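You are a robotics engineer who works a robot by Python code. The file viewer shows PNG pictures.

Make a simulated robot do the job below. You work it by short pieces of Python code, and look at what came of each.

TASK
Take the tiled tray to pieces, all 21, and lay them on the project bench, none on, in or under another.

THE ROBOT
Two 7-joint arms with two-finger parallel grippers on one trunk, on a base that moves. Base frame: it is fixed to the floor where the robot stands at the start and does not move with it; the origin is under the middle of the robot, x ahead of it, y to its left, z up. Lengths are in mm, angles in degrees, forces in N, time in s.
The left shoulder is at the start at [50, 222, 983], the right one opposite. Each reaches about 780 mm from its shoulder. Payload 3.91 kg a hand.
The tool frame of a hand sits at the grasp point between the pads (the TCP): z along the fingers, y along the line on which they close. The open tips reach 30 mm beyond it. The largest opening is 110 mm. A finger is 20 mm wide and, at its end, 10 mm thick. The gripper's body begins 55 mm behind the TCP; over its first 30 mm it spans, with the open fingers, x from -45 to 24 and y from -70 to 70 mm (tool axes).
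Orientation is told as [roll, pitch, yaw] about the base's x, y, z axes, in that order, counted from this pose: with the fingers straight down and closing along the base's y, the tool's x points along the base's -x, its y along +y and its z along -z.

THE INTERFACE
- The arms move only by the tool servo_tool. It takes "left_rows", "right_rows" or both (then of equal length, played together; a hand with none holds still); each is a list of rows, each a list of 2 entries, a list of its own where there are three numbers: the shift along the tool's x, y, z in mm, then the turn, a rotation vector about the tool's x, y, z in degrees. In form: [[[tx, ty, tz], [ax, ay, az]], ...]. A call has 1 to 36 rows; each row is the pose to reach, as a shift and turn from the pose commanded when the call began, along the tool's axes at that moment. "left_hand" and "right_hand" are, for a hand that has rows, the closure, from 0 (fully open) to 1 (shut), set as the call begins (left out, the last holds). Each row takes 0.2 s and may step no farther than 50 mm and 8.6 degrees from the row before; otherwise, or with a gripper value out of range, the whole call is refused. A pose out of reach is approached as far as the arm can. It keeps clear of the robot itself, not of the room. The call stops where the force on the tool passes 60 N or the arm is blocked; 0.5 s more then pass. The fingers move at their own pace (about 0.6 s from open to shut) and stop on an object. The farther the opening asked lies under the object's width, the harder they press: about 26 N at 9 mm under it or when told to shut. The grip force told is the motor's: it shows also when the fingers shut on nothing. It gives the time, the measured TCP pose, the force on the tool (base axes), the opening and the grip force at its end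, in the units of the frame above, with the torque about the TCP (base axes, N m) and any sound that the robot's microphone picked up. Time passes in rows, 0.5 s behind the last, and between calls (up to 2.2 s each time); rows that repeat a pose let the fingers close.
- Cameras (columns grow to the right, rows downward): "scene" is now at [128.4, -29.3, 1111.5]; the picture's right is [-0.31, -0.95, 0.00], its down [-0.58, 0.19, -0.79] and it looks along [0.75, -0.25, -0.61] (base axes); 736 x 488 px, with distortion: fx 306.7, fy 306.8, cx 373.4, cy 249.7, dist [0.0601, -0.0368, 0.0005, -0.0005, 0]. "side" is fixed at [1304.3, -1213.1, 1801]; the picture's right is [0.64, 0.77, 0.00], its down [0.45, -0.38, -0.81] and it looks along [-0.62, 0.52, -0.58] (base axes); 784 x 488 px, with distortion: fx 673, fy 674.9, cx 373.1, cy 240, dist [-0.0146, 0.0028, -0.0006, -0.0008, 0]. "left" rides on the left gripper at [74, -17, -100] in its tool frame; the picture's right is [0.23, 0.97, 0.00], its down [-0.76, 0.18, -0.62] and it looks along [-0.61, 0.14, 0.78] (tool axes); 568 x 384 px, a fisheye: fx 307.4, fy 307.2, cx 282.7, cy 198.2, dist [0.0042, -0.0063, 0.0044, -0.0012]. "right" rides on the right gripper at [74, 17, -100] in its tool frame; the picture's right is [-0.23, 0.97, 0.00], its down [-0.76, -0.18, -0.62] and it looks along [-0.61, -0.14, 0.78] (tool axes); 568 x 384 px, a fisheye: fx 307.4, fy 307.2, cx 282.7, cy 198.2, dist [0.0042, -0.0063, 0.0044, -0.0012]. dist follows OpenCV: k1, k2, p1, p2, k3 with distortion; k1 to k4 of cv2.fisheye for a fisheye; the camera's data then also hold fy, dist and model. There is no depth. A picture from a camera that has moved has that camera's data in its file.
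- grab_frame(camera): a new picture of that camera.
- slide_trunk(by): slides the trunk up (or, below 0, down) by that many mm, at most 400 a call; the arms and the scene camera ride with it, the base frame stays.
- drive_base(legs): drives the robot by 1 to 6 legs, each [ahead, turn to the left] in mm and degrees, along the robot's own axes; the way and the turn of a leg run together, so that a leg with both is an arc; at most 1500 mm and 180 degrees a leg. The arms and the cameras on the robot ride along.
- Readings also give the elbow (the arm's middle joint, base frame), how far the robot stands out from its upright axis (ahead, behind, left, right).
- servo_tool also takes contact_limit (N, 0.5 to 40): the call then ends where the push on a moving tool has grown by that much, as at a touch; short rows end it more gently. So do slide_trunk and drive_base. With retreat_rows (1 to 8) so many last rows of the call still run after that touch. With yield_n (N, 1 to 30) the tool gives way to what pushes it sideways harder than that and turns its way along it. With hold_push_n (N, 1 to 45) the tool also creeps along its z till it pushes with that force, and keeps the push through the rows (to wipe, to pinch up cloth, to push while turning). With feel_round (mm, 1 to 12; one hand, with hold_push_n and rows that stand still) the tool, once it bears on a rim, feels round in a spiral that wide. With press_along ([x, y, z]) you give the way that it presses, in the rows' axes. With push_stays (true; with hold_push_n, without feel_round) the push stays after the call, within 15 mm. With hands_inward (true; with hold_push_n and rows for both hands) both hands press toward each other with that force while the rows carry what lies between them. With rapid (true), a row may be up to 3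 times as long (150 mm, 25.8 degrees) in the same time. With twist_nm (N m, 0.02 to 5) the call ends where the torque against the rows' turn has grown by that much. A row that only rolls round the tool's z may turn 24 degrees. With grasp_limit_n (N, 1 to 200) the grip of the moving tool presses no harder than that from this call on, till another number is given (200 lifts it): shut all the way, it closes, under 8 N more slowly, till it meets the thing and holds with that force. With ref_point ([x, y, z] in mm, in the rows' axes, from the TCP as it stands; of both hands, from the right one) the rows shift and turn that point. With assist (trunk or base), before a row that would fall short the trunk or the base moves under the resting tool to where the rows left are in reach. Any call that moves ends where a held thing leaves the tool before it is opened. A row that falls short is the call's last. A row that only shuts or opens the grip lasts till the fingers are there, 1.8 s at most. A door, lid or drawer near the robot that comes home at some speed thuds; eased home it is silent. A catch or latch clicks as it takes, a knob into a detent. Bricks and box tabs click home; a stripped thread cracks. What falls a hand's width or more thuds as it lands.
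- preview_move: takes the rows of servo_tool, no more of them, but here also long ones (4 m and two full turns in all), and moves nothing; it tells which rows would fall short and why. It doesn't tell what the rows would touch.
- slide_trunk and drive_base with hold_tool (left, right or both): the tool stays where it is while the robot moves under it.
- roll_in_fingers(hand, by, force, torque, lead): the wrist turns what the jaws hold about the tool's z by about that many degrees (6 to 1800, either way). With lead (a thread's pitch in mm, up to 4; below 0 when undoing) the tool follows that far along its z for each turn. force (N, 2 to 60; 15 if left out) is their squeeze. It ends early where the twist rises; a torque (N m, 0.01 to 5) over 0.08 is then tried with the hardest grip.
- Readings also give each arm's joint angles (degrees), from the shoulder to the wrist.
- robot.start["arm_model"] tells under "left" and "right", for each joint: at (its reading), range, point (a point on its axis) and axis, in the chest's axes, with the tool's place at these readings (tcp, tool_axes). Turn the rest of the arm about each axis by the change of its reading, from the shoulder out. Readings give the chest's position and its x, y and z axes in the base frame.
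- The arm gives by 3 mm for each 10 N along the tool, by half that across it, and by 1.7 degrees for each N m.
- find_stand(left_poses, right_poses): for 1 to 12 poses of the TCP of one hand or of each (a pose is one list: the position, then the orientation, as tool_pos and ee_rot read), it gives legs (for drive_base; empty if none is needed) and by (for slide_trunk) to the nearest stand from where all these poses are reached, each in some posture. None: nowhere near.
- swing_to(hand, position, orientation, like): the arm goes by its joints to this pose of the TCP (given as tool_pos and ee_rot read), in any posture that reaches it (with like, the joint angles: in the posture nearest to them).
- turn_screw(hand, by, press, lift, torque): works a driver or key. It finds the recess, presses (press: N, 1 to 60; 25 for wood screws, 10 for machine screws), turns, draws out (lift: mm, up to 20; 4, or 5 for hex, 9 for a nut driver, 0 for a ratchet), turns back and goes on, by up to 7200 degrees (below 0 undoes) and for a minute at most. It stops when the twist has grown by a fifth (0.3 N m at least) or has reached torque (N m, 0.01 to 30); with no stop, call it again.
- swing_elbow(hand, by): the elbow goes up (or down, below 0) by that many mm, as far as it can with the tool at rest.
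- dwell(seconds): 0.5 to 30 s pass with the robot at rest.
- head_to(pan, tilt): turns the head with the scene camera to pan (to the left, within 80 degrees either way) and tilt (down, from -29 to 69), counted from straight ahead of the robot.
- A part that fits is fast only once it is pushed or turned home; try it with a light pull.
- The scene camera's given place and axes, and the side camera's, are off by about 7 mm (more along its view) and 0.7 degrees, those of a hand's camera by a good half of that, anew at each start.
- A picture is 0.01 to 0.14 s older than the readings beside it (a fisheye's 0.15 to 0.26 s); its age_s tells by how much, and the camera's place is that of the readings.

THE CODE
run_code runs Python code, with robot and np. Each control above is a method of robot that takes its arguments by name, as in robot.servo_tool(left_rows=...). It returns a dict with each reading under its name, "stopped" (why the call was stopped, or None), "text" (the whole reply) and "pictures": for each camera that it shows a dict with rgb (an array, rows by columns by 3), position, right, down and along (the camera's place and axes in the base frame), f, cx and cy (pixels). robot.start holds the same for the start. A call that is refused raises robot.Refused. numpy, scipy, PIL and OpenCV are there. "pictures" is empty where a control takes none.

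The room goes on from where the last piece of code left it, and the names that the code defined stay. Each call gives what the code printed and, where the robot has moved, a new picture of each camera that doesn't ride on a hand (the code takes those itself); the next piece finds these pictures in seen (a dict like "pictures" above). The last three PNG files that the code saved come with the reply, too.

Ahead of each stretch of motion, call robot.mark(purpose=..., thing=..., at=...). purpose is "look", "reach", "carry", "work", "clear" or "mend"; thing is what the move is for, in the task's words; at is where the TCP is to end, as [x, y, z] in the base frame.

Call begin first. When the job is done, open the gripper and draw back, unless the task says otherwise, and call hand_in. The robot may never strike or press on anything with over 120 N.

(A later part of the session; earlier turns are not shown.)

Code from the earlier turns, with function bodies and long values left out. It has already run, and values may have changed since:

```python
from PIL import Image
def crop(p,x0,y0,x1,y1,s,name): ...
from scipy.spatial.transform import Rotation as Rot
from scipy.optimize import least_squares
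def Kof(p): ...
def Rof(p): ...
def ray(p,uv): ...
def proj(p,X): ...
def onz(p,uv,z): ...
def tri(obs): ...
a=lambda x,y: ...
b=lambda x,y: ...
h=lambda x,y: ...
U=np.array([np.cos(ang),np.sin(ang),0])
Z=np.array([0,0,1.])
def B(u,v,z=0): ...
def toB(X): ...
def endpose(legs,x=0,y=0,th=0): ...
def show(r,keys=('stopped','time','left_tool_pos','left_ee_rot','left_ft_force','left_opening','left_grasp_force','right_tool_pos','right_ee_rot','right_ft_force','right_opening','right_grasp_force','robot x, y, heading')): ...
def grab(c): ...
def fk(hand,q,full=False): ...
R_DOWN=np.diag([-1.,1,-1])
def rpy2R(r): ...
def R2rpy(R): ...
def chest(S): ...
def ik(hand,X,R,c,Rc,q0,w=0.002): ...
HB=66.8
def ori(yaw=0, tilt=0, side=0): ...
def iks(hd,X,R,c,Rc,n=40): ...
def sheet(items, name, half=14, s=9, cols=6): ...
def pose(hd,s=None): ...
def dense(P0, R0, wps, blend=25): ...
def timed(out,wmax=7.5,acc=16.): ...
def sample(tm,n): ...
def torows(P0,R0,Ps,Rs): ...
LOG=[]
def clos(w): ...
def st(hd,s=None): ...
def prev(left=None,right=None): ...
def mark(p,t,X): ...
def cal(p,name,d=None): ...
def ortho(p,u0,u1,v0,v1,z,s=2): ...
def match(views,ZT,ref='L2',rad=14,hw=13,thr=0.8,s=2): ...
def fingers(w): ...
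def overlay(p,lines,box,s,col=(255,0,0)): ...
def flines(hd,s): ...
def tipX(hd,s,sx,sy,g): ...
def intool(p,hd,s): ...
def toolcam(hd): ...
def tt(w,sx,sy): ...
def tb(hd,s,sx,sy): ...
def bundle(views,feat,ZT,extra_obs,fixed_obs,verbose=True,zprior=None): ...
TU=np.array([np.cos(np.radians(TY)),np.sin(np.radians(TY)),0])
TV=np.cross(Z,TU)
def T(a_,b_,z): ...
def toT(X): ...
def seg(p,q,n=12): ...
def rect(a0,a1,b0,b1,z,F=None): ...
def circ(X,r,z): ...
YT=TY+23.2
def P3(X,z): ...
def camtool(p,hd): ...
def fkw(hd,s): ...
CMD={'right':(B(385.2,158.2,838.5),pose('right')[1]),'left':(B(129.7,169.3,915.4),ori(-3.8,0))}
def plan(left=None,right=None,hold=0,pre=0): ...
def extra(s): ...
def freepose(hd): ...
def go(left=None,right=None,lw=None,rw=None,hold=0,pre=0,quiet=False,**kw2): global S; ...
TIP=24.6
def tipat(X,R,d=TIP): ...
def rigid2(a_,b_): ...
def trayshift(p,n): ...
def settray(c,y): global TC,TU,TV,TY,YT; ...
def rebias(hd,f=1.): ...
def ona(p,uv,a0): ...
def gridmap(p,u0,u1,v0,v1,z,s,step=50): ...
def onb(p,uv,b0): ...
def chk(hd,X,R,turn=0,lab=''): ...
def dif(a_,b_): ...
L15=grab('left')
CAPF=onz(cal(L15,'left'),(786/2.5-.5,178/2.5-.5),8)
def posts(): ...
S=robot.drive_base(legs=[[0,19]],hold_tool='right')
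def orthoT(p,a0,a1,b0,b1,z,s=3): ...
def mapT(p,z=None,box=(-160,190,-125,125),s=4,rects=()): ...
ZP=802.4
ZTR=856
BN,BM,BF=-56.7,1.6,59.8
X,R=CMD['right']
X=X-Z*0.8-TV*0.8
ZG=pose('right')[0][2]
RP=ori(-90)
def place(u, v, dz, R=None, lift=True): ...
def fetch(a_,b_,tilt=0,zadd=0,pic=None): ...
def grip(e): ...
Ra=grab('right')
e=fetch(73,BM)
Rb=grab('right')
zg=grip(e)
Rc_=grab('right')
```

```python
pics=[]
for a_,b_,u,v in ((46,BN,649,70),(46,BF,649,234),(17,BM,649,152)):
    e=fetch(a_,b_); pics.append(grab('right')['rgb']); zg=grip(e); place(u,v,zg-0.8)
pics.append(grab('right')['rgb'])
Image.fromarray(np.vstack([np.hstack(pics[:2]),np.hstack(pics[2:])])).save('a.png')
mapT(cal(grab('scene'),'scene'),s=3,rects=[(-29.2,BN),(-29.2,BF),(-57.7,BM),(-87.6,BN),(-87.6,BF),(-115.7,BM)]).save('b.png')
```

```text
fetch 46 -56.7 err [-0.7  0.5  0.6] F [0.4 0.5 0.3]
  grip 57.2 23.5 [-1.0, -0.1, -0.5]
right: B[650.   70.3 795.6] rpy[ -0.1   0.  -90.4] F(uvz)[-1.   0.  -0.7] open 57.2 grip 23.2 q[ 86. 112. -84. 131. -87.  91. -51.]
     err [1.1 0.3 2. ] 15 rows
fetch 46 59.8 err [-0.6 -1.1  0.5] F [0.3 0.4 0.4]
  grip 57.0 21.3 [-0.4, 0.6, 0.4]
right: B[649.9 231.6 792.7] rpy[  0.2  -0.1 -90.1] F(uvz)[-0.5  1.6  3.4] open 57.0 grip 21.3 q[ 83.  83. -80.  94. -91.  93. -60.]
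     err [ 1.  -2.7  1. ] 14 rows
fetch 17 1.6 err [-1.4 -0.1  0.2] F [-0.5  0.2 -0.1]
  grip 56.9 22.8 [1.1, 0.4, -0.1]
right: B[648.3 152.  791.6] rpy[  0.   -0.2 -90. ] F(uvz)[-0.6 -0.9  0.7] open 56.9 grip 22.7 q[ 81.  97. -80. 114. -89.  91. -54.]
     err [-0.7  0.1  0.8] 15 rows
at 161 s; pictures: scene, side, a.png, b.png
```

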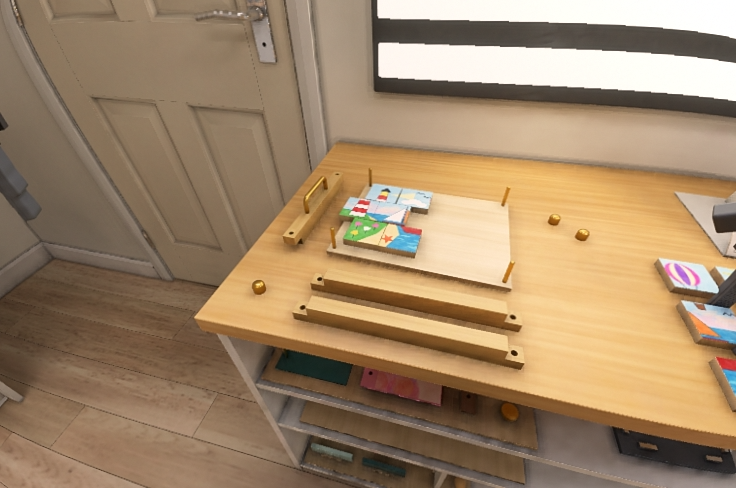

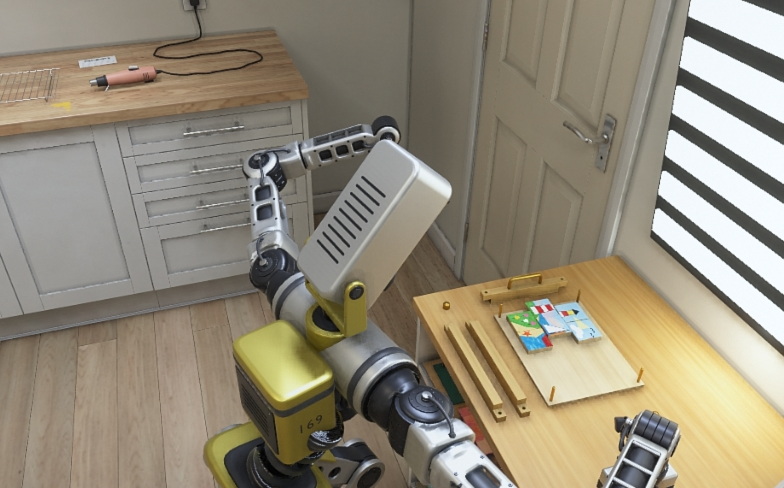

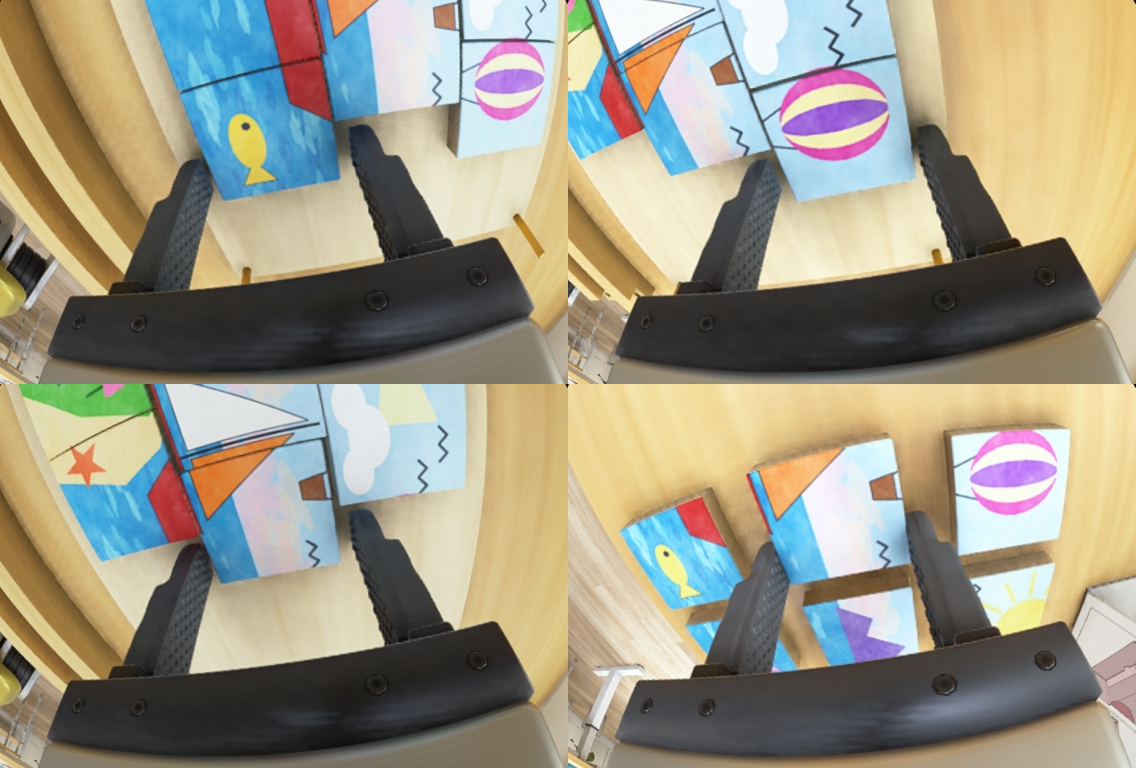

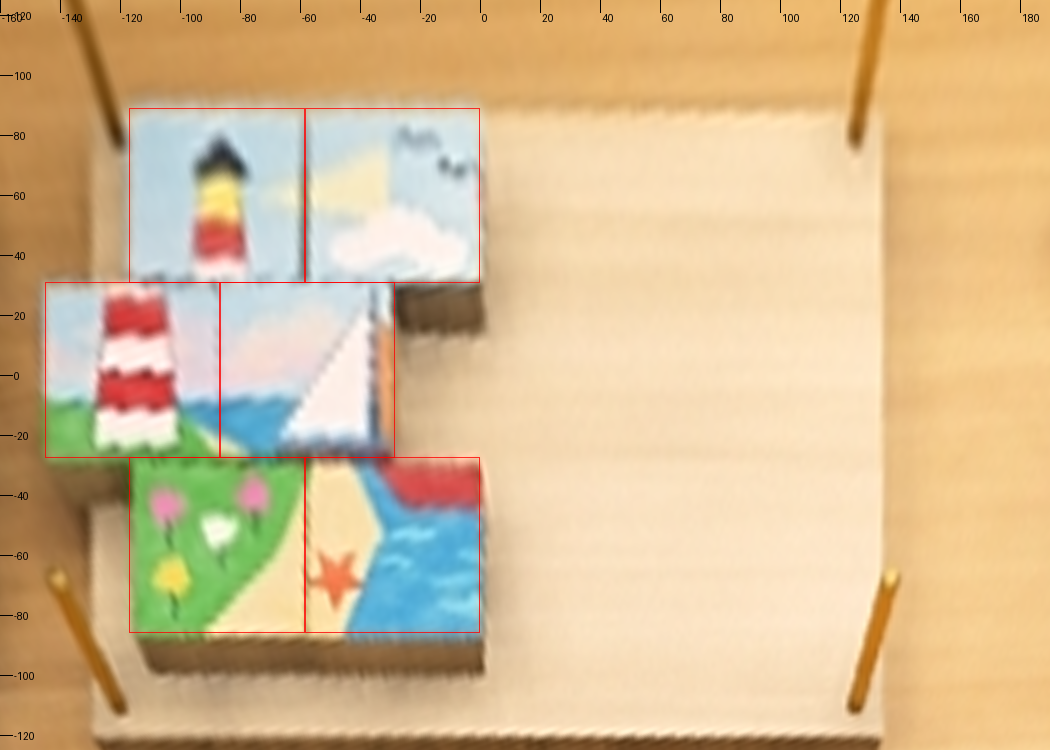

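```python
cN,RcN=chest(S); qR=np.array([90,20,-90,50,-80,85,-40.])
for nme,a_,b_,tilts in (('N2',-12.5,BN,(0,)),('F2',-13,BF,(0,6,10)),('M2',-41.5,BM,(0,6)),('N1',-70,BN,(0,)),('F1',-70,BF,(12,16,20,24)),('M1',-104,BM,(0,8,14))):
    for t in tilts:
        R=ori(YT-90,-t); G=tipat(T(a_,b_,780),R); 
        chk('right',G,R,0,f'{nme} t{t}'); 
```

```text
right N2 t0 [246.8 206.8 804.6] turn 0 [ 95.  24. -94.  82. -85.  89. -11.] 0.0 0.0
right F2 t0 [251.  323.2 804.6] turn 0 [ 94.  10. -95.  40. -85.  90. -40.] 0.0 0.0
right F2 t6 [253.6 323.1 804.5] turn 0 [ 93.  16. -92.  47. -83.  86. -38.] 0.0 0.0
right F2 t10 [255.3 323.1 804.2] turn 0 [ 92.  19. -91.  51. -82.  83. -38.] 0.0 0.0
right M2 t0 [220.2 266.3 804.6] turn 0 [ 95.  13. -94.  58. -84.  90. -24.] 0.0 0.0
right M2 t6 [222.8 266.1 804.5] turn 0 [ 94.  18. -92.  64. -84.  85. -24.] 0.0 0.0
right N1 t0 [189.3 209.2 804.6] turn 0 [ 95.  12. -94.  69. -84.  89. -12.] 0.0 0.0
right F1 t12 [199.2 325.4 804.1] turn 0 [ 92.   7. -90.  35. -81.  82. -41.] 0.0 0.0
right F1 t16 [200.8 325.3 803.6] turn 0 [ 91.  11. -88.  41. -81.  79. -40.] 0.0 0.0
right F1 t20 [202.5 325.2 803.1] turn 0 [ 90.  14. -87.  45. -80.  76. -40.] 0.0 0.0
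right F1 t24 [204.1 325.2 802.5] turn 0 [ 88.  18. -85.  49. -79.  73. -40.] 0.0 0.0
right M1 t0 [157.7 268.8 804.6] turn 0 [ 94.  -3. -94.  35. -84.  90. -31.] 0.0 0.0
right M1 t8 [161.2 268.7 804.4] turn 0 [ 93.   6. -92.  48. -83.  84. -27.] 0.0 0.0
right M1 t14 [163.7 268.6 803.9] turn 0 [ 92.  11. -90.  55. -83.  79. -25.] 0.0 0.0
at 161 s; pictures: none, as the robot has not moved
```

```python
def move_tile(a_,b_,u,v,tilt=0):
    e=fetch(a_,b_,tilt); pics.append(grab('right')['rgb']); zg=grip(e)
    place(u+TIP*np.sin(np.radians(tilt)),v,zg-0.8,R=ori(-90,-tilt))
pics=[]
move_tile(-12.5,-57.2,576,70); move_tile(-12.5,60.6,576,235,4); move_tile(-41.5,2.0,576,152)
pics.append(grab('right')['rgb'])
Image.fromarray(np.vstack([np.hstack(pics[:2]),np.hstack(pics[2:])])).save('a.png')
mapT(cal(grab('scene'),'scene'),s=3,rects=[(-87.6,BN),(-87.6,BF),(-115.7,BM)]).save('b.png')
```

```text
fetch -12.5 -57.2 err [-0.3  0.9 -0.1] F [ 0.  -0.4  0. ]
  grip 57.0 23.3 [0.4, -0.2, 0.1]
right: B[577.1  69.7 792.5] rpy[ -0.1  -0.1 -90. ] F(uvz)[ 0.4 -0.2  6.6] open 57.0 grip 23.3 q[ 81. 100. -80. 137. -88.  90. -34.]
     err [ 1.1 -0.3 -0.2] 14 rows
fetch -12.5 60.6 err [0.1 0.6 0.2] F [-0.5  0.5  0.3]
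  grip 57.2 23.2 [-0.1, -0.7, -0.5]
right: B[578.5 232.3 792.1] rpy[ -0.4   3.9 -90.2] F(uvz)[ 0.2  0.4 -0.1] open 57.2 grip 23.4 q[ 78.  77. -74.  98. -89.  92. -50.]
     err [ 0.7 -2.8 -0.1] 14 rows
fetch -41.5 2.0 err [-0.7 -0.8  1.3] F [-0.2 -0.1 -0.2]
  grip 57.0 23.2 [0.0, -0.3, -0.4]
right: B[576.9 152.  792.2] rpy[  0.1  -0.2 -90.1] F(uvz)[0.2 0.6 1.1] open 57.0 grip 23.1 q[ 83.  87. -80. 119. -89.  93. -39.]
     err [ 0.8 -0.1  0.1] 15 rows
at 186 s; pictures: scene, side, a.png, b.png
```

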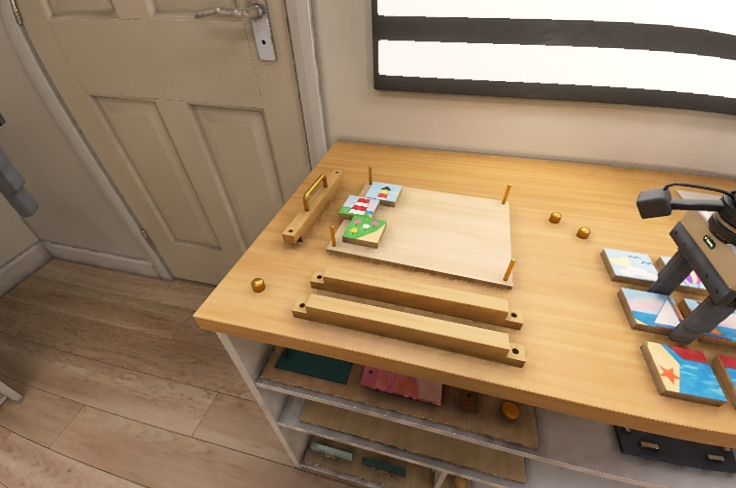

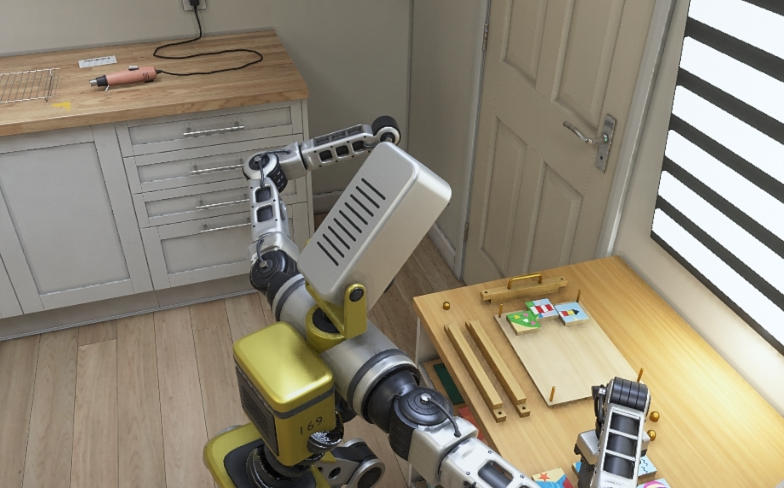

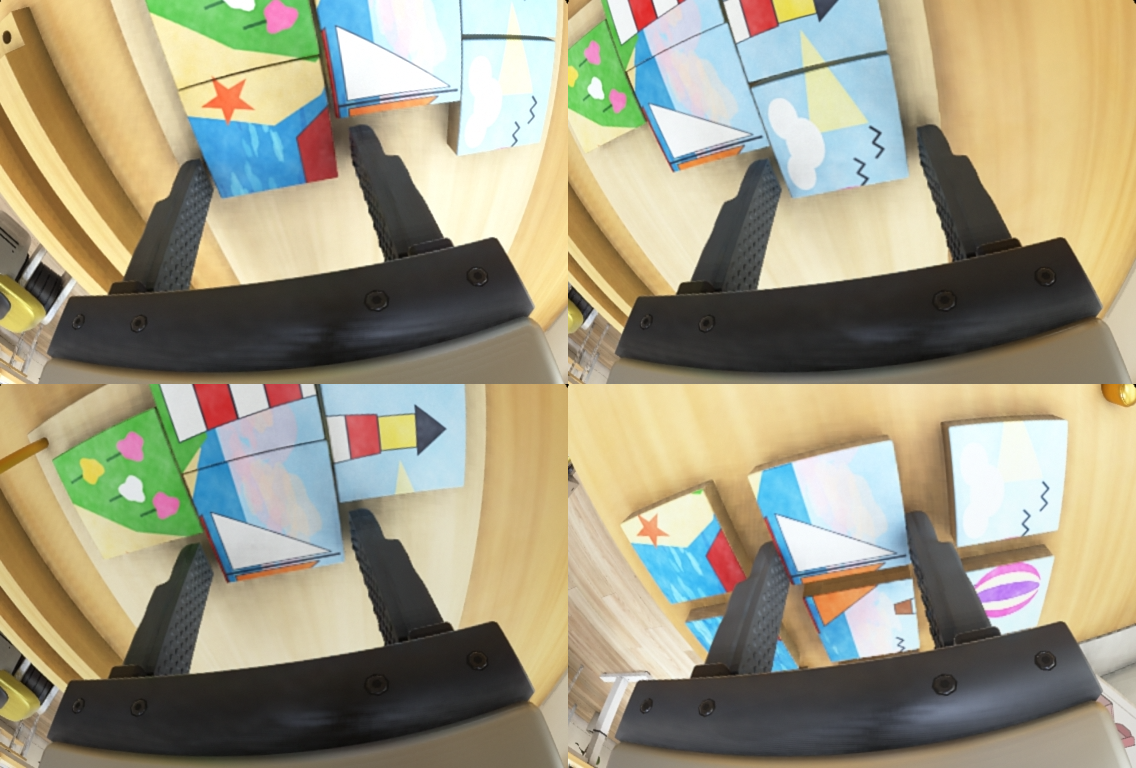

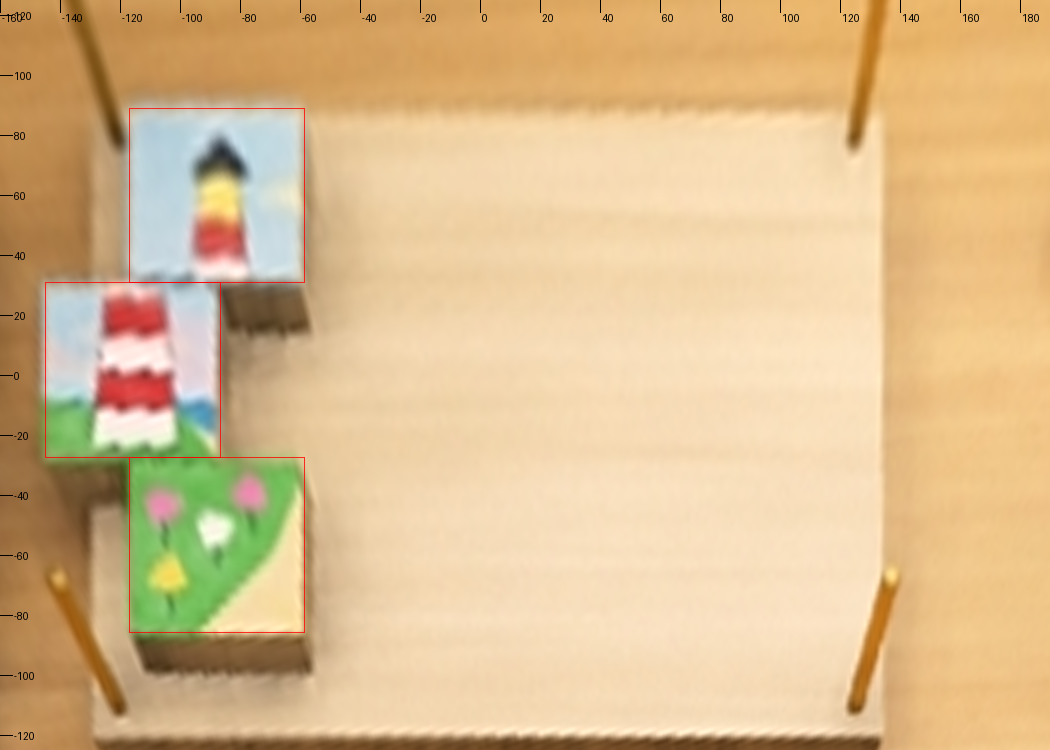

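```python
def place(u,v,dz,R=None,lift=True):
    X,R0=CMD['right']; R=RP if R is None else R
    G=B(u,v,dz-10.9); w=[]
    if lift: w+=[(X+Z*10+TU*1,R0,12,3),(P3(X+TU*2,ZTR+6),R0,34,22)]
    w+=[(G+Z*66-U*8,R,None,30),(G+Z*14,R,22,6),(G,R,8)]
    mark('carry','tile of the tiled tray',G)
    go(right=w)
    assert (not S['stopped']) and 54<S['right_opening']<60 and abs(pose('right')[0][2]-G[2])<3
chk('right',B(503,70,792),RP); chk('right',B(495,70,858),RP)
pics=[]
move_tile(-70.5,-57.2,503,70); move_tile(-71.5,60.6,502,235,14); move_tile(-105,2.0,497,152,7)
pics.append(grab('right')['rgb'])
Image.fromarray(np.vstack([np.hstack(pics[:2]),np.hstack(pics[2:])])).save('a.png')
```

```text
right  [503.  70. 792.] turn 0 [ 92.  83. -89. 138. -88.  91. -16.] 0.0 0.0
right  [495.  70. 858.] turn 0 [100.  79. -83. 136. -76. 101. -13.] 0.0 0.0
fetch -70.5 -57.2 err [-1.2 -0.3  1.3] F [-0.2  0.9  0.3]
  grip 57.0 21.2 [0.8, -0.4, 0.2]
right: B[502.6  70.6 793.3] rpy[  0.1   0.  -90. ] F(uvz)[ 0.8 -0.3  2.3] open 57.0 grip 20.8 q[ 84.  83. -80. 139. -88.  93. -16.]
     err [-0.5  0.7  1.1] 15 rows
fetch -71.5 60.6 err [1.3 0.8 2.8] F [-0.8 -0.5 -0.3]
  grip 57.0 22.9 [-0.4, -0.3, 1.0]
right: B[506.9 234.6 795.3] rpy[  0.   14.1 -89.8] F(uvz)[-0.7  0.8  1.7] open 57.0 grip 23.6 q[ 78.  72. -74.  99. -83.  85. -45.]
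     err [-1.1 -0.5  1.2] 14 rows
fetch -105 2.0 err [-0.5  1.2  2.6] F [-0.7 -0.5 -0.3]
  grip 56.9 23.6 [0.3, -0.4, -0.2]
right: B[500.4 151.9 795. ] rpy[  0.    6.8 -90. ] F(uvz)[1.8 0.1 5.1] open 56.9 grip 23.1 q[ 78.  79. -75. 120. -87.  88. -30.]
     err [ 0.1 -0.1  1.2] 15 rows
at 210 s; pictures: scene, side, a.png
```

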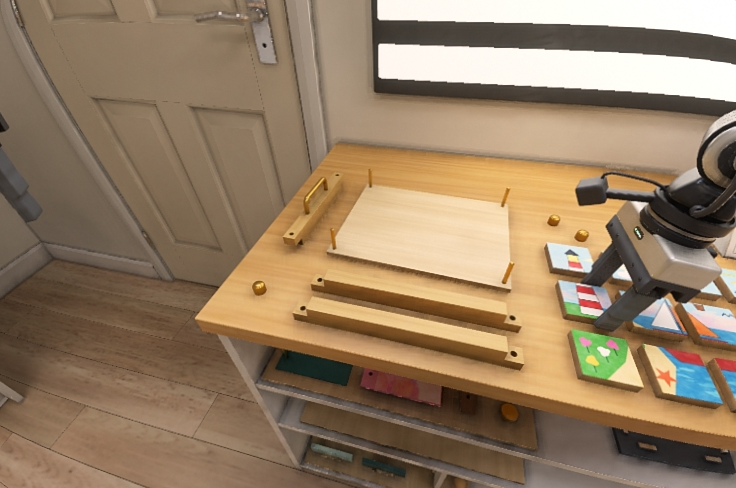

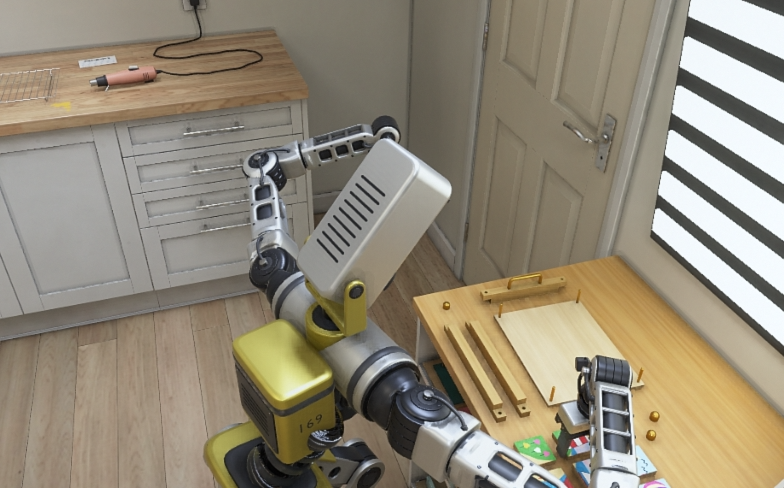

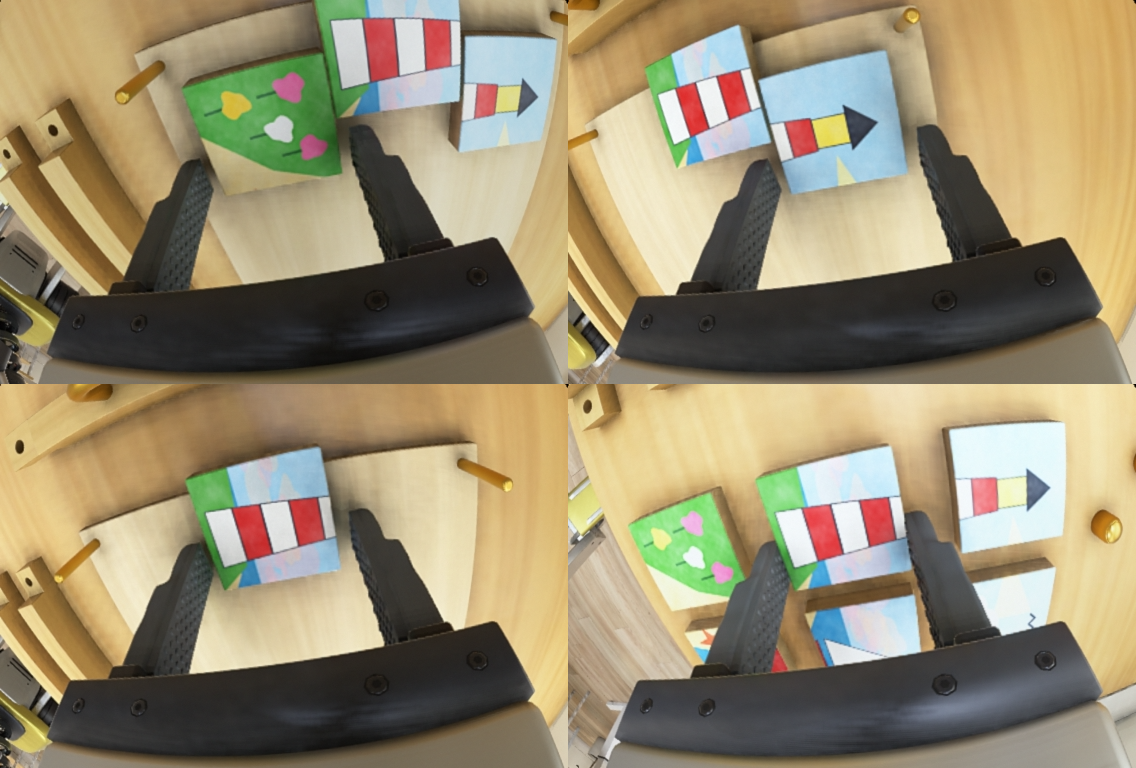

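```python
X,R0=CMD['right']
w=[(X+Z*14,R0,14,4),(X+Z*80,R0,36,40),(B(500,130,1060),ori(-60))]
prev(right=w)
mark('clear','tile of the tiled tray',w[-1][0])
go(right=w,rw=69,pre=2)
R21=grab('right'); crop(R21,0,0,568,384,2.5,'a.png')
x0,y0,h0=S['robot x, y, heading']
def stand_of(r):
    x,y,t=endpose(r['legs'],x0,y0,np.radians(h0)); return toB([x,y,0])[:2],t+23.2
for hd in ('left','right'):
    for yaw in (0,-90,90,180):
        r=robot.find_stand(**{hd+'_poses':[list(P3(CAPF,z))+[0,0,HB+yaw] for z in (27,100)]})
        if r.get('legs') is not None:
            p,t=stand_of(r); d=toB(CAPF)[:2]-p; tt_=np.radians(t)
            print(hd,yaw,p,round(t,1),'by',r['by'],'cap in robot frame',np.array([d[0]*np.cos(tt_)+d[1]*np.sin(tt_),-d[0]*np.sin(tt_)+d[1]*np.cos(tt_)]),r['legs'])
        else: print(hd,yaw,None)
print(S['trunk travel left (down, up)'],S['stands out'])
```

```text
9 rows: every row is in reach
right: B[ 500.5  128.6 1061.3] rpy[ -0.3  -0.1 -60.2] F(uvz)[ 0.2 -0.1  0. ] open 69.0 grip 0.0 q[ 150.   58. -112.   99.  -55.  115.  -59.]
     err [ 0.5 -1.4  1.3] 11 rows
left 0 None
left -90 None
left 90 None
left 180 None
right 0 None
right -90 None
right 90 None
right 180 None
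[-217.0, 266.0] [468.0, 293.0, 551.0, 535.0]
at 214 s; pictures: scene, side, a.png
```

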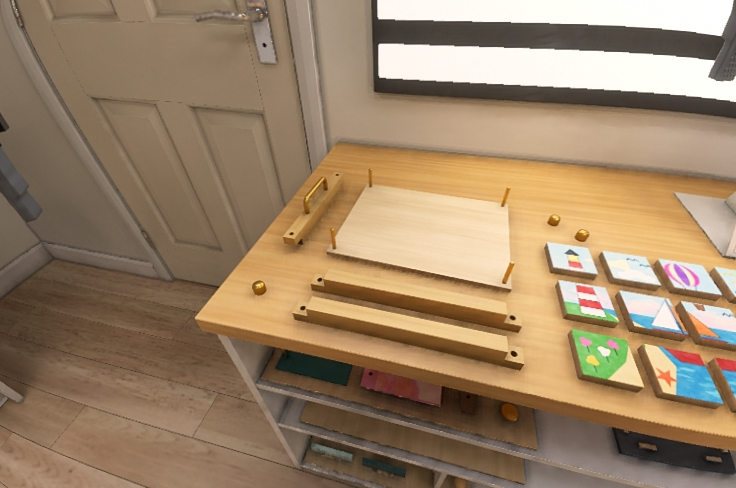

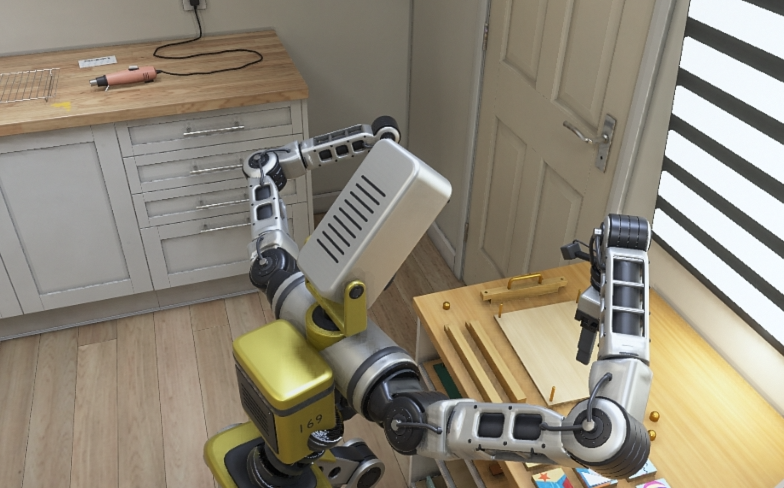

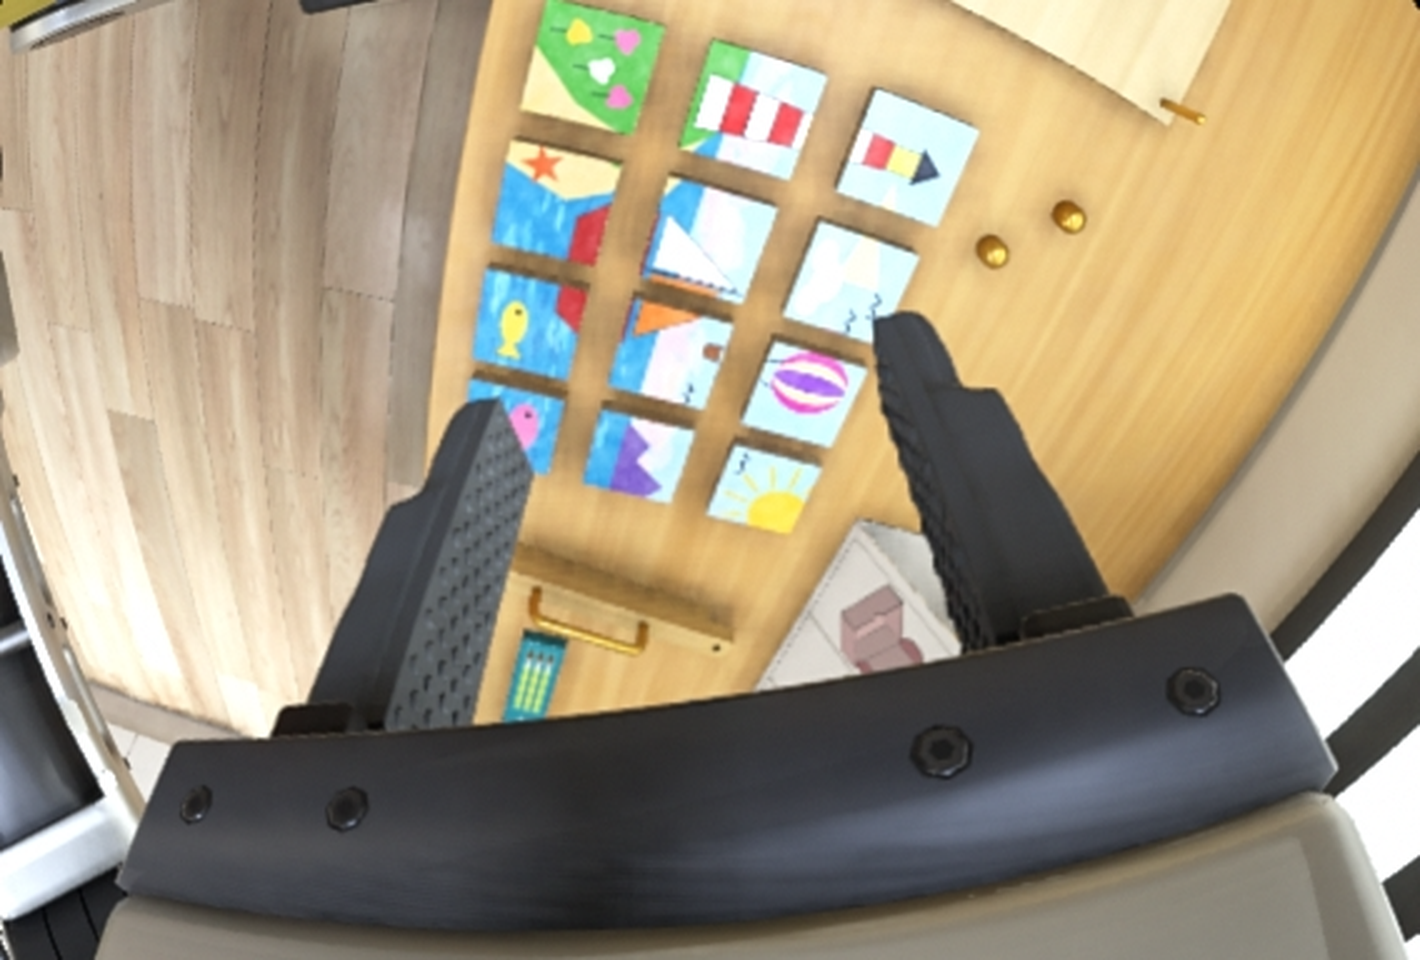

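```python
def fs(hd,X,R,lab=''):
    r=robot.find_stand(**{hd+'_poses':[[float(x) for x in X]+[float(x) for x in R2rpy(R)]]})
    if r.get('legs') is not None:
        p,t=stand_of(r); d=toB(X)[:2]-p; tt_=np.radians(t)
        print(lab,hd,toB(X),'stand',p,round(t,1),'by',r['by'],'in robot frame',np.array([d[0]*np.cos(tt_)+d[1]*np.sin(tt_),-d[0]*np.sin(tt_)+d[1]*np.cos(tt_)]))
        return r
    print(lab,hd,toB(X),None)
for z in (27,45,70,100,150):
    fs('left',B(-250,-600,z),ori(90),'open')
for z in (45,70,100,150):
    fs('left',P3(CAPF,z),ori(0),'cap'); fs('right',P3(CAPF,z),ori(0),'cap')
```

```text
open left [-250. -600.   27.] None
open left [-250. -600.   45.] stand [ -33.2 -886.1] 48.6 by -200.0 in robot frame [ 71.3 351.8]
open left [-250. -600.   70.] stand [ 155.5 -506.1] 108.6 by -200.0 in robot frame [ 40.3 414.2]
open left [-250. -600.  100.] stand [ 155.5 -506.1] 108.6 by -200.0 in robot frame [ 40.3 414.2]
open left [-250. -600.  150.] stand [ 155.5 -506.1] 108.6 by -200.0 in robot frame [ 40.3 414.2]
cap left [-231.3  250.1   45. ] None
cap right [-231.3  250.1   45. ] None
cap left [-231.3  250.1   70. ] stand [-272.6 -175.7] 18.6 by -200.0 in robot frame [175.  390.5]
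cap right [-231.3  250.1   70. ] stand [-367.4 -128.2] 138.6 by -200.0 in robot frame [ 148.1 -373.8]
cap left [-231.3  250.1  100. ] stand [-272.6 -175.7] 18.6 by -200.0 in robot frame [175.  390.5]
cap right [-231.3  250.1  100. ] stand [-367.4 -128.2] 138.6 by -200.0 in robot frame [ 148.1 -373.8]
cap left [-231.3  250.1  150. ] stand [-272.6 -175.7] 18.6 by -200.0 in robot frame [175.  390.5]
cap right [-231.3  250.1  150. ] stand [-367.4 -128.2] 138.6 by -200.0 in robot frame [ 148.1 -373.8]
at 214 s; pictures: scene, side
```

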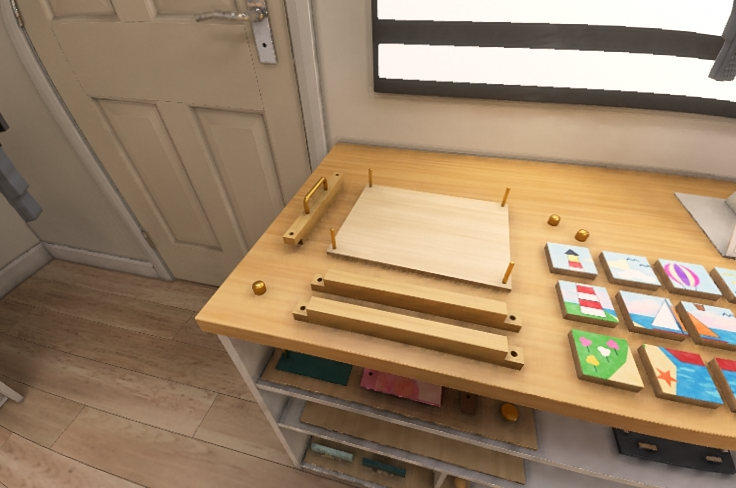

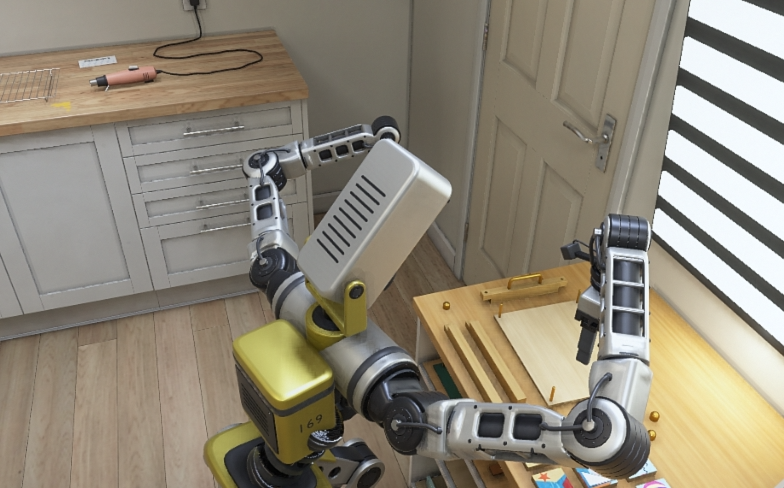

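```python
cN,RcN=chest(S); print(cN,S['trunk travel left (down, up)'])
ZLOW=cN[2]+S['trunk travel left (down, up)'][0]; print('lowest chest',ZLOW)
def rori(yaw=0,out=0,fwd=0,hd='right'):
    # robot frame: yaw about z, then lean of the tips outward / forward
    s=-1 if hd=='right' else 1
    return (Rot.from_euler('x',s*out,degrees=True)*Rot.from_euler('y',-fwd,degrees=True)*Rot.from_euler('z',yaw,degrees=True)).as_matrix()@R_DOWN
c0=np.array([0,0,ZLOW]);I3=np.eye(3)
for y in (330,360,390,420):
    for out in (0,8):
        q,e,er=ik('right',np.array([60,-y,27.]),rori(0,out),c0,I3,np.array([0,15,0,30,0,10,0.]))
        print(y,out,q.round(),round(e,1),round(er,1))
def pv_robot(hd,Xr,Rr):
    Xw=np.array([cN[0],cN[1],0])+RcN@np.array(Xr,float); Rw=RcN@Rr
    P0,R0_=CMD[hd]
    rows=torows(P0,R0_,[Xw],[Rot.from_matrix(Rw)])
    return robot.preview_move(**{hd+'_rows':rows})['text']
for y in (330,360,390):
    for yaw in (0,90,-90):
        print(y,yaw,pv_robot('right',[60,-y,27],rori(yaw,0)))
```

```text
[ 609.7 -750.3  975.4] [-217.0, 266.0]
lowest chest 758.4
330 0 [-22.  17. -12.  48.  28. -24.  -8.] 0.0 0.0
330 8 [-23.   9.  -0.  49.   1. -26.   3.] 0.0 0.0
360 0 [-21.  20. -12.  44.  38. -23. -17.] 0.0 0.0
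360 8 [-22.  14.  -3.  46.   9. -24.  -0.] 0.0 0.0
390 0 [-18.  20.  -5.  38.  47. -24. -32.] 0.0 0.0
390 8 [-20.  18.  -7.  42.  18. -22.  -5.] 0.0 0.0
420 0 [-14.  19.   8.  30.  51. -26. -51.] 0.0 0.0
420 8 [-17.  21. -10.  36.  30. -19. -13.] 0.0 0.0
330 0 right hand would fall short: row 1 (row 1: the arm would meet the robot's body; short by 320.0 mm and 23.0 degrees; no clear posture reaches the last pose from here; with assist the robot looks for a place from which the rows are in reach)
330 90 right hand would fall short: row 1 (row 1: the arm would meet the robot's body; short by 356.0 mm and 56.0 degrees; no clear posture reaches the last pose from here; with assist the robot looks for a place from which the rows are in reach)
330 -90 right hand would fall short: row 1 (row 1: the arm would meet the robot's body; short by 317.0 mm and 3.0 degrees; no clear posture reaches the last pose from here; with assist the robot looks for a place from which the rows are in reach)
360 0 right hand would fall short: row 1 (row 1: the arm would meet the robot's body; short by 313.0 mm and 23.0 degrees; the last pose is in reach with the trunk moved by -200.0 mm; with assist the robot looks for a place from which the rows are in reach)
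360 90 right hand would fall short: row 1 (row 1: the arm is stretched; short by 191.0 mm and 30.0 degrees; the last pose is in reach with the trunk moved by -200.0 mm; with assist the robot looks for a place from which the rows are in reach)
360 -90 right hand would fall short: row 1 (row 1: the arm would meet the robot's body; short by 316.0 mm and 3.0 degrees; no clear posture reaches the last pose from here; with assist the robot looks for a place from which the rows are in reach)
390 0 right hand would fall short: row 1 (row 1: the arm is stretched; short by 198.0 mm and 15.0 degrees; the last pose is in reach with the trunk moved by -200.0 mm; with assist the robot looks for a place from which the rows are in reach)
390 90 right hand would fall short: row 1 (row 1: the arm is stretched; short by 198.0 mm and 31.0 degrees; the last pose is in reach with the trunk moved by -200.0 mm; with assist the robot looks for a place from which the rows are in reach)
390 -90 right hand would fall short: row 1 (row 1: the arm would meet the robot's body; short by 253.0 mm and 3.0 degrees; the last pose is in reach with the trunk moved by -200.0 mm; with assist the robot looks for a place from which the rows are in reach)
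at 214 s; pictures: scene, side
```

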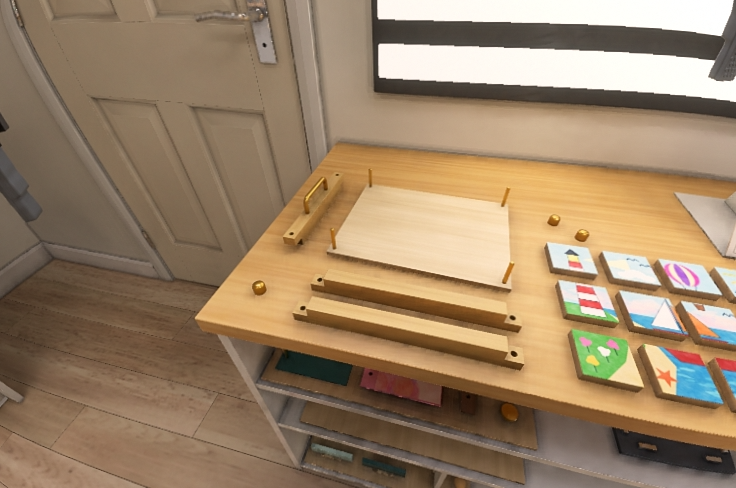

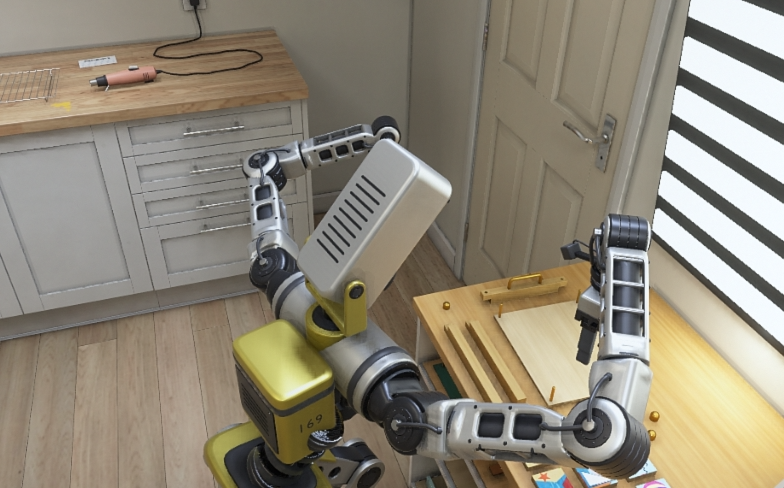

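```python
print('counter foot',toB(onz(cal(L15,'left'),(1262/2.5,293/2.5),0)),'door foot',toB(onz(cal(L15,'left'),(700/2.5,372/2.5),0)),toB(onz(cal(L15,'left'),(590/2.5,325/2.5),0)))
def RW(x,y,z,s=None):
    s=s or S; x0,y0,h0=s['robot x, y, heading']; t=np.radians(h0)
    return np.array([x0+x*np.cos(t)-y*np.sin(t),y0+x*np.sin(t)+y*np.cos(t),z])
def RWr(R,s=None):
    s=s or S; return Rot.from_euler('z',s['robot x, y, heading'][2],degrees=True).as_matrix()@R
def toR(X,s=None):
    s=s or S; x0,y0,h0=s['robot x, y, heading']; return Rot.from_euler('z',-h0,degrees=True).apply(np.array(X,float)-[x0,y0,0])
CMD['left']=pose('left')
w=[(RW(440,70,1060),RWr(rori(0)))]
prev(left=w)
mark('mend','fallen corner cap of the tiled tray',w[-1][0])
go(left=w)
print('elbow',toR(S['left_elbow']),S['stands out'])
TH=122.; f_=np.array([np.cos(np.radians(TH)),np.sin(np.radians(TH))]); r_=np.array([f_[1],-f_[0]])
CEN=toB(CAPF)[:2]-60*f_-392*r_; print(CEN)
x0,y0,h0=S['robot x, y, heading']
p=toB(list(endpose([[-130,0]],x0,y0,np.radians(h0))[:2])+[0])[:2]
t=(CEN[1]-p[1])/f_[1]; uc=CEN[0]-t*f_[0]; Rr_=400; tl=Rr_*np.tan(np.radians(180-TH)/2)
legs=[[-130,0],[0,180-(h0+23.2)],[p[0]-uc-tl,0],[Rr_*np.radians(180-TH),-(180-TH)]]
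legs=[[float(a_),float(b_)] for a_,b_ in legs]
x,y,th=endpose(legs+[[t-tl,0]],x0,y0,np.radians(h0)); print(legs,t-tl,toB([x,y,0]),th+23.2)
assert toR(S['left_elbow'])[1]<330 and pose('left')[0][2]>1040
mark('mend','fallen corner cap of the tiled tray',P3(CAPF,27))
S=robot.drive_base(legs=legs); LOG.append(S); extra(S)
print(toB(list(S['robot x, y, heading'][:2])+[0]),S['robot x, y, heading'][2]+23.2,'cap in robot frame',toR(CAPF))
crop(grab('right'),0,0,568,384,2,'a.png')
```

```text
counter foot [-1027.7   -49.      0. ] door foot [-276.6  578.4    0. ] [-93.7 582.5   0. ]
10 rows: every row is in reach
left: B[ 111.9  102.4 1062.6] rpy[ 0.   0.2 18.5] F(uvz)[-0.3  0.2  0.2] open 60.4 grip 0.1 q[ 130.   16.  -97.   70.  -55.  107. -124.]
     err [-2.2 -0.2  2.5] 10 rows
elbow [ 277.8  290.7 1158.9] [489.0, 293.0, 354.0, 535.0]
[-531.9   -8.5]
[[-130.0, 0.0], [0.0, 71.39999999999999], [418.2414035487522, 0.0], [404.9163864626845, -58.0]] 258.0616827596269 [-531.9   -8.5    0. ] 122.00000000000001
[-387.4 -281.4    0. ] 126.0 cap in robot frame [ 338.2 -438.7    8. ]
at 226 s; pictures: scene, side, a.png
```

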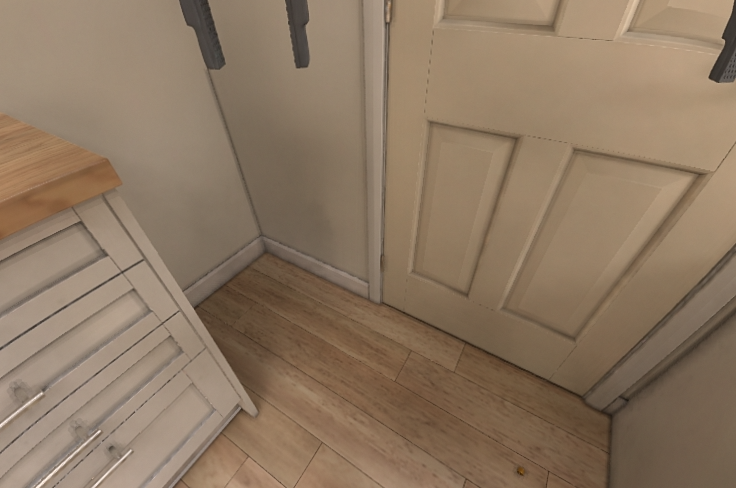

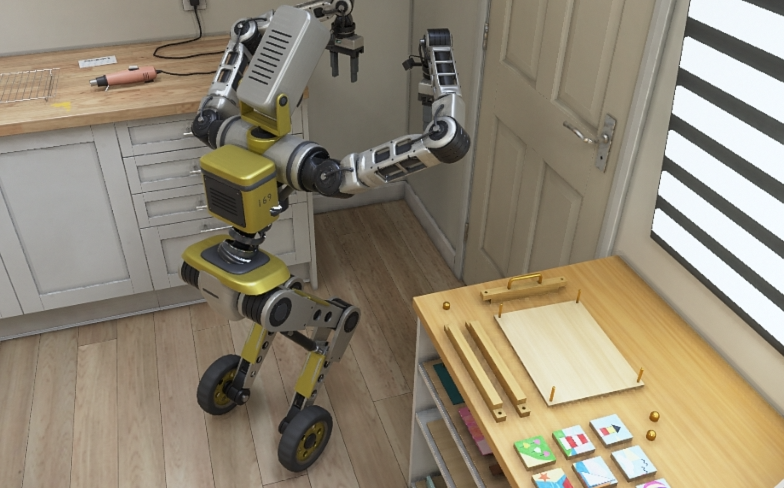

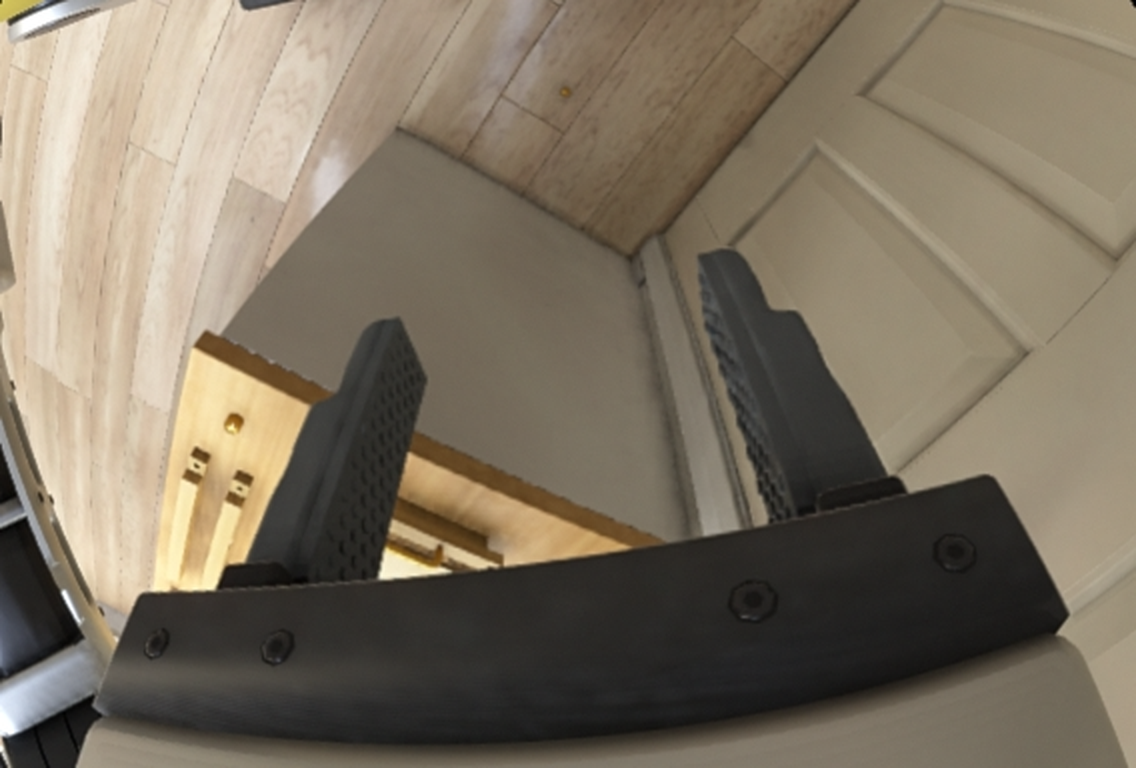

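```python
sc22=seen['scene']; R22=grab('right')
o=[(cal(sc22,'scene'),(521,471)),(cal(R22,'right'),h(565,91.5)),(cal(L15,'left'),(786/2.5-.5,178/2.5-.5))]
for p,uv in o: print(toB(onz(p,uv,8)))
X,e=tri(o); print(toB(X),e)
CAPF=np.mean([onz(p,uv,8) for p,uv in o[:2]],0)
sheet([(p,uv,'') for p,uv in o],'a.png',half=12,s=14,cols=3)
x0,y0,h0=S['robot x, y, heading']
def capin(leg):
    x,y,th=endpose([leg],x0,y0,np.radians(h0)); return Rot.from_euler('z',-th,degrees=True).apply(CAPF-[x,y,0])[:2]
s_=least_squares(lambda l:capin(l)-[65,-392],[300,-5]); leg=[float(v) for v in s_.x]
x,y,th=endpose([leg],x0,y0,np.radians(h0)); print(leg,toB([x,y,0]),th+23.2)
assert 250<leg[0]<400 and abs(leg[1])<20
S=robot.drive_base(legs=[leg]); LOG.append(S); extra(S)
print(toB(list(S['robot x, y, heading'][:2])+[0]),S['robot x, y, heading'][2]+23.2,'cap in robot frame',toR(CAPF))
st('right'); st('left'); print(toB(S['left_elbow']),toB(S['right_elbow']))
```

```text
[-225.4  259.3    8. ]
[-227.8  253.8    8. ]
[-231.3  250.1    8. ]
[-229.1  250.9   23.3] [[-0.3, 0.8], [-0.5, 0.0], [-0.3, 1.0]]
[385.5244548903015, -15.234183167997804] [-570.1   56.8    0. ] 110.76581683200222
[-573.7   67.     0. ] 110.3 cap in robot frame [  57.4 -391.3    8. ]
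right: B[-408.7  494.1 1061. ] rpy[ -0.2  -0.2 -58.5] F(uvz)[ 0.9  0.1 -0.2] open 69.0 grip 0.1 q[ 150.   59. -111.   99.  -55.  115.  -58.]
left: B[-794.4  455.  1063.8] rpy[-0.1 -0.1 20.3] F(uvz)[-0.2  0.   0.2] open 60.4 grip 0.0 q[ 130.   17.  -97.   70.  -55.  107. -124.]
[-942.4  224.4 1160.8] [-186.9  363.5 1117.9]
at 228 s; pictures: scene, side, a.png
```

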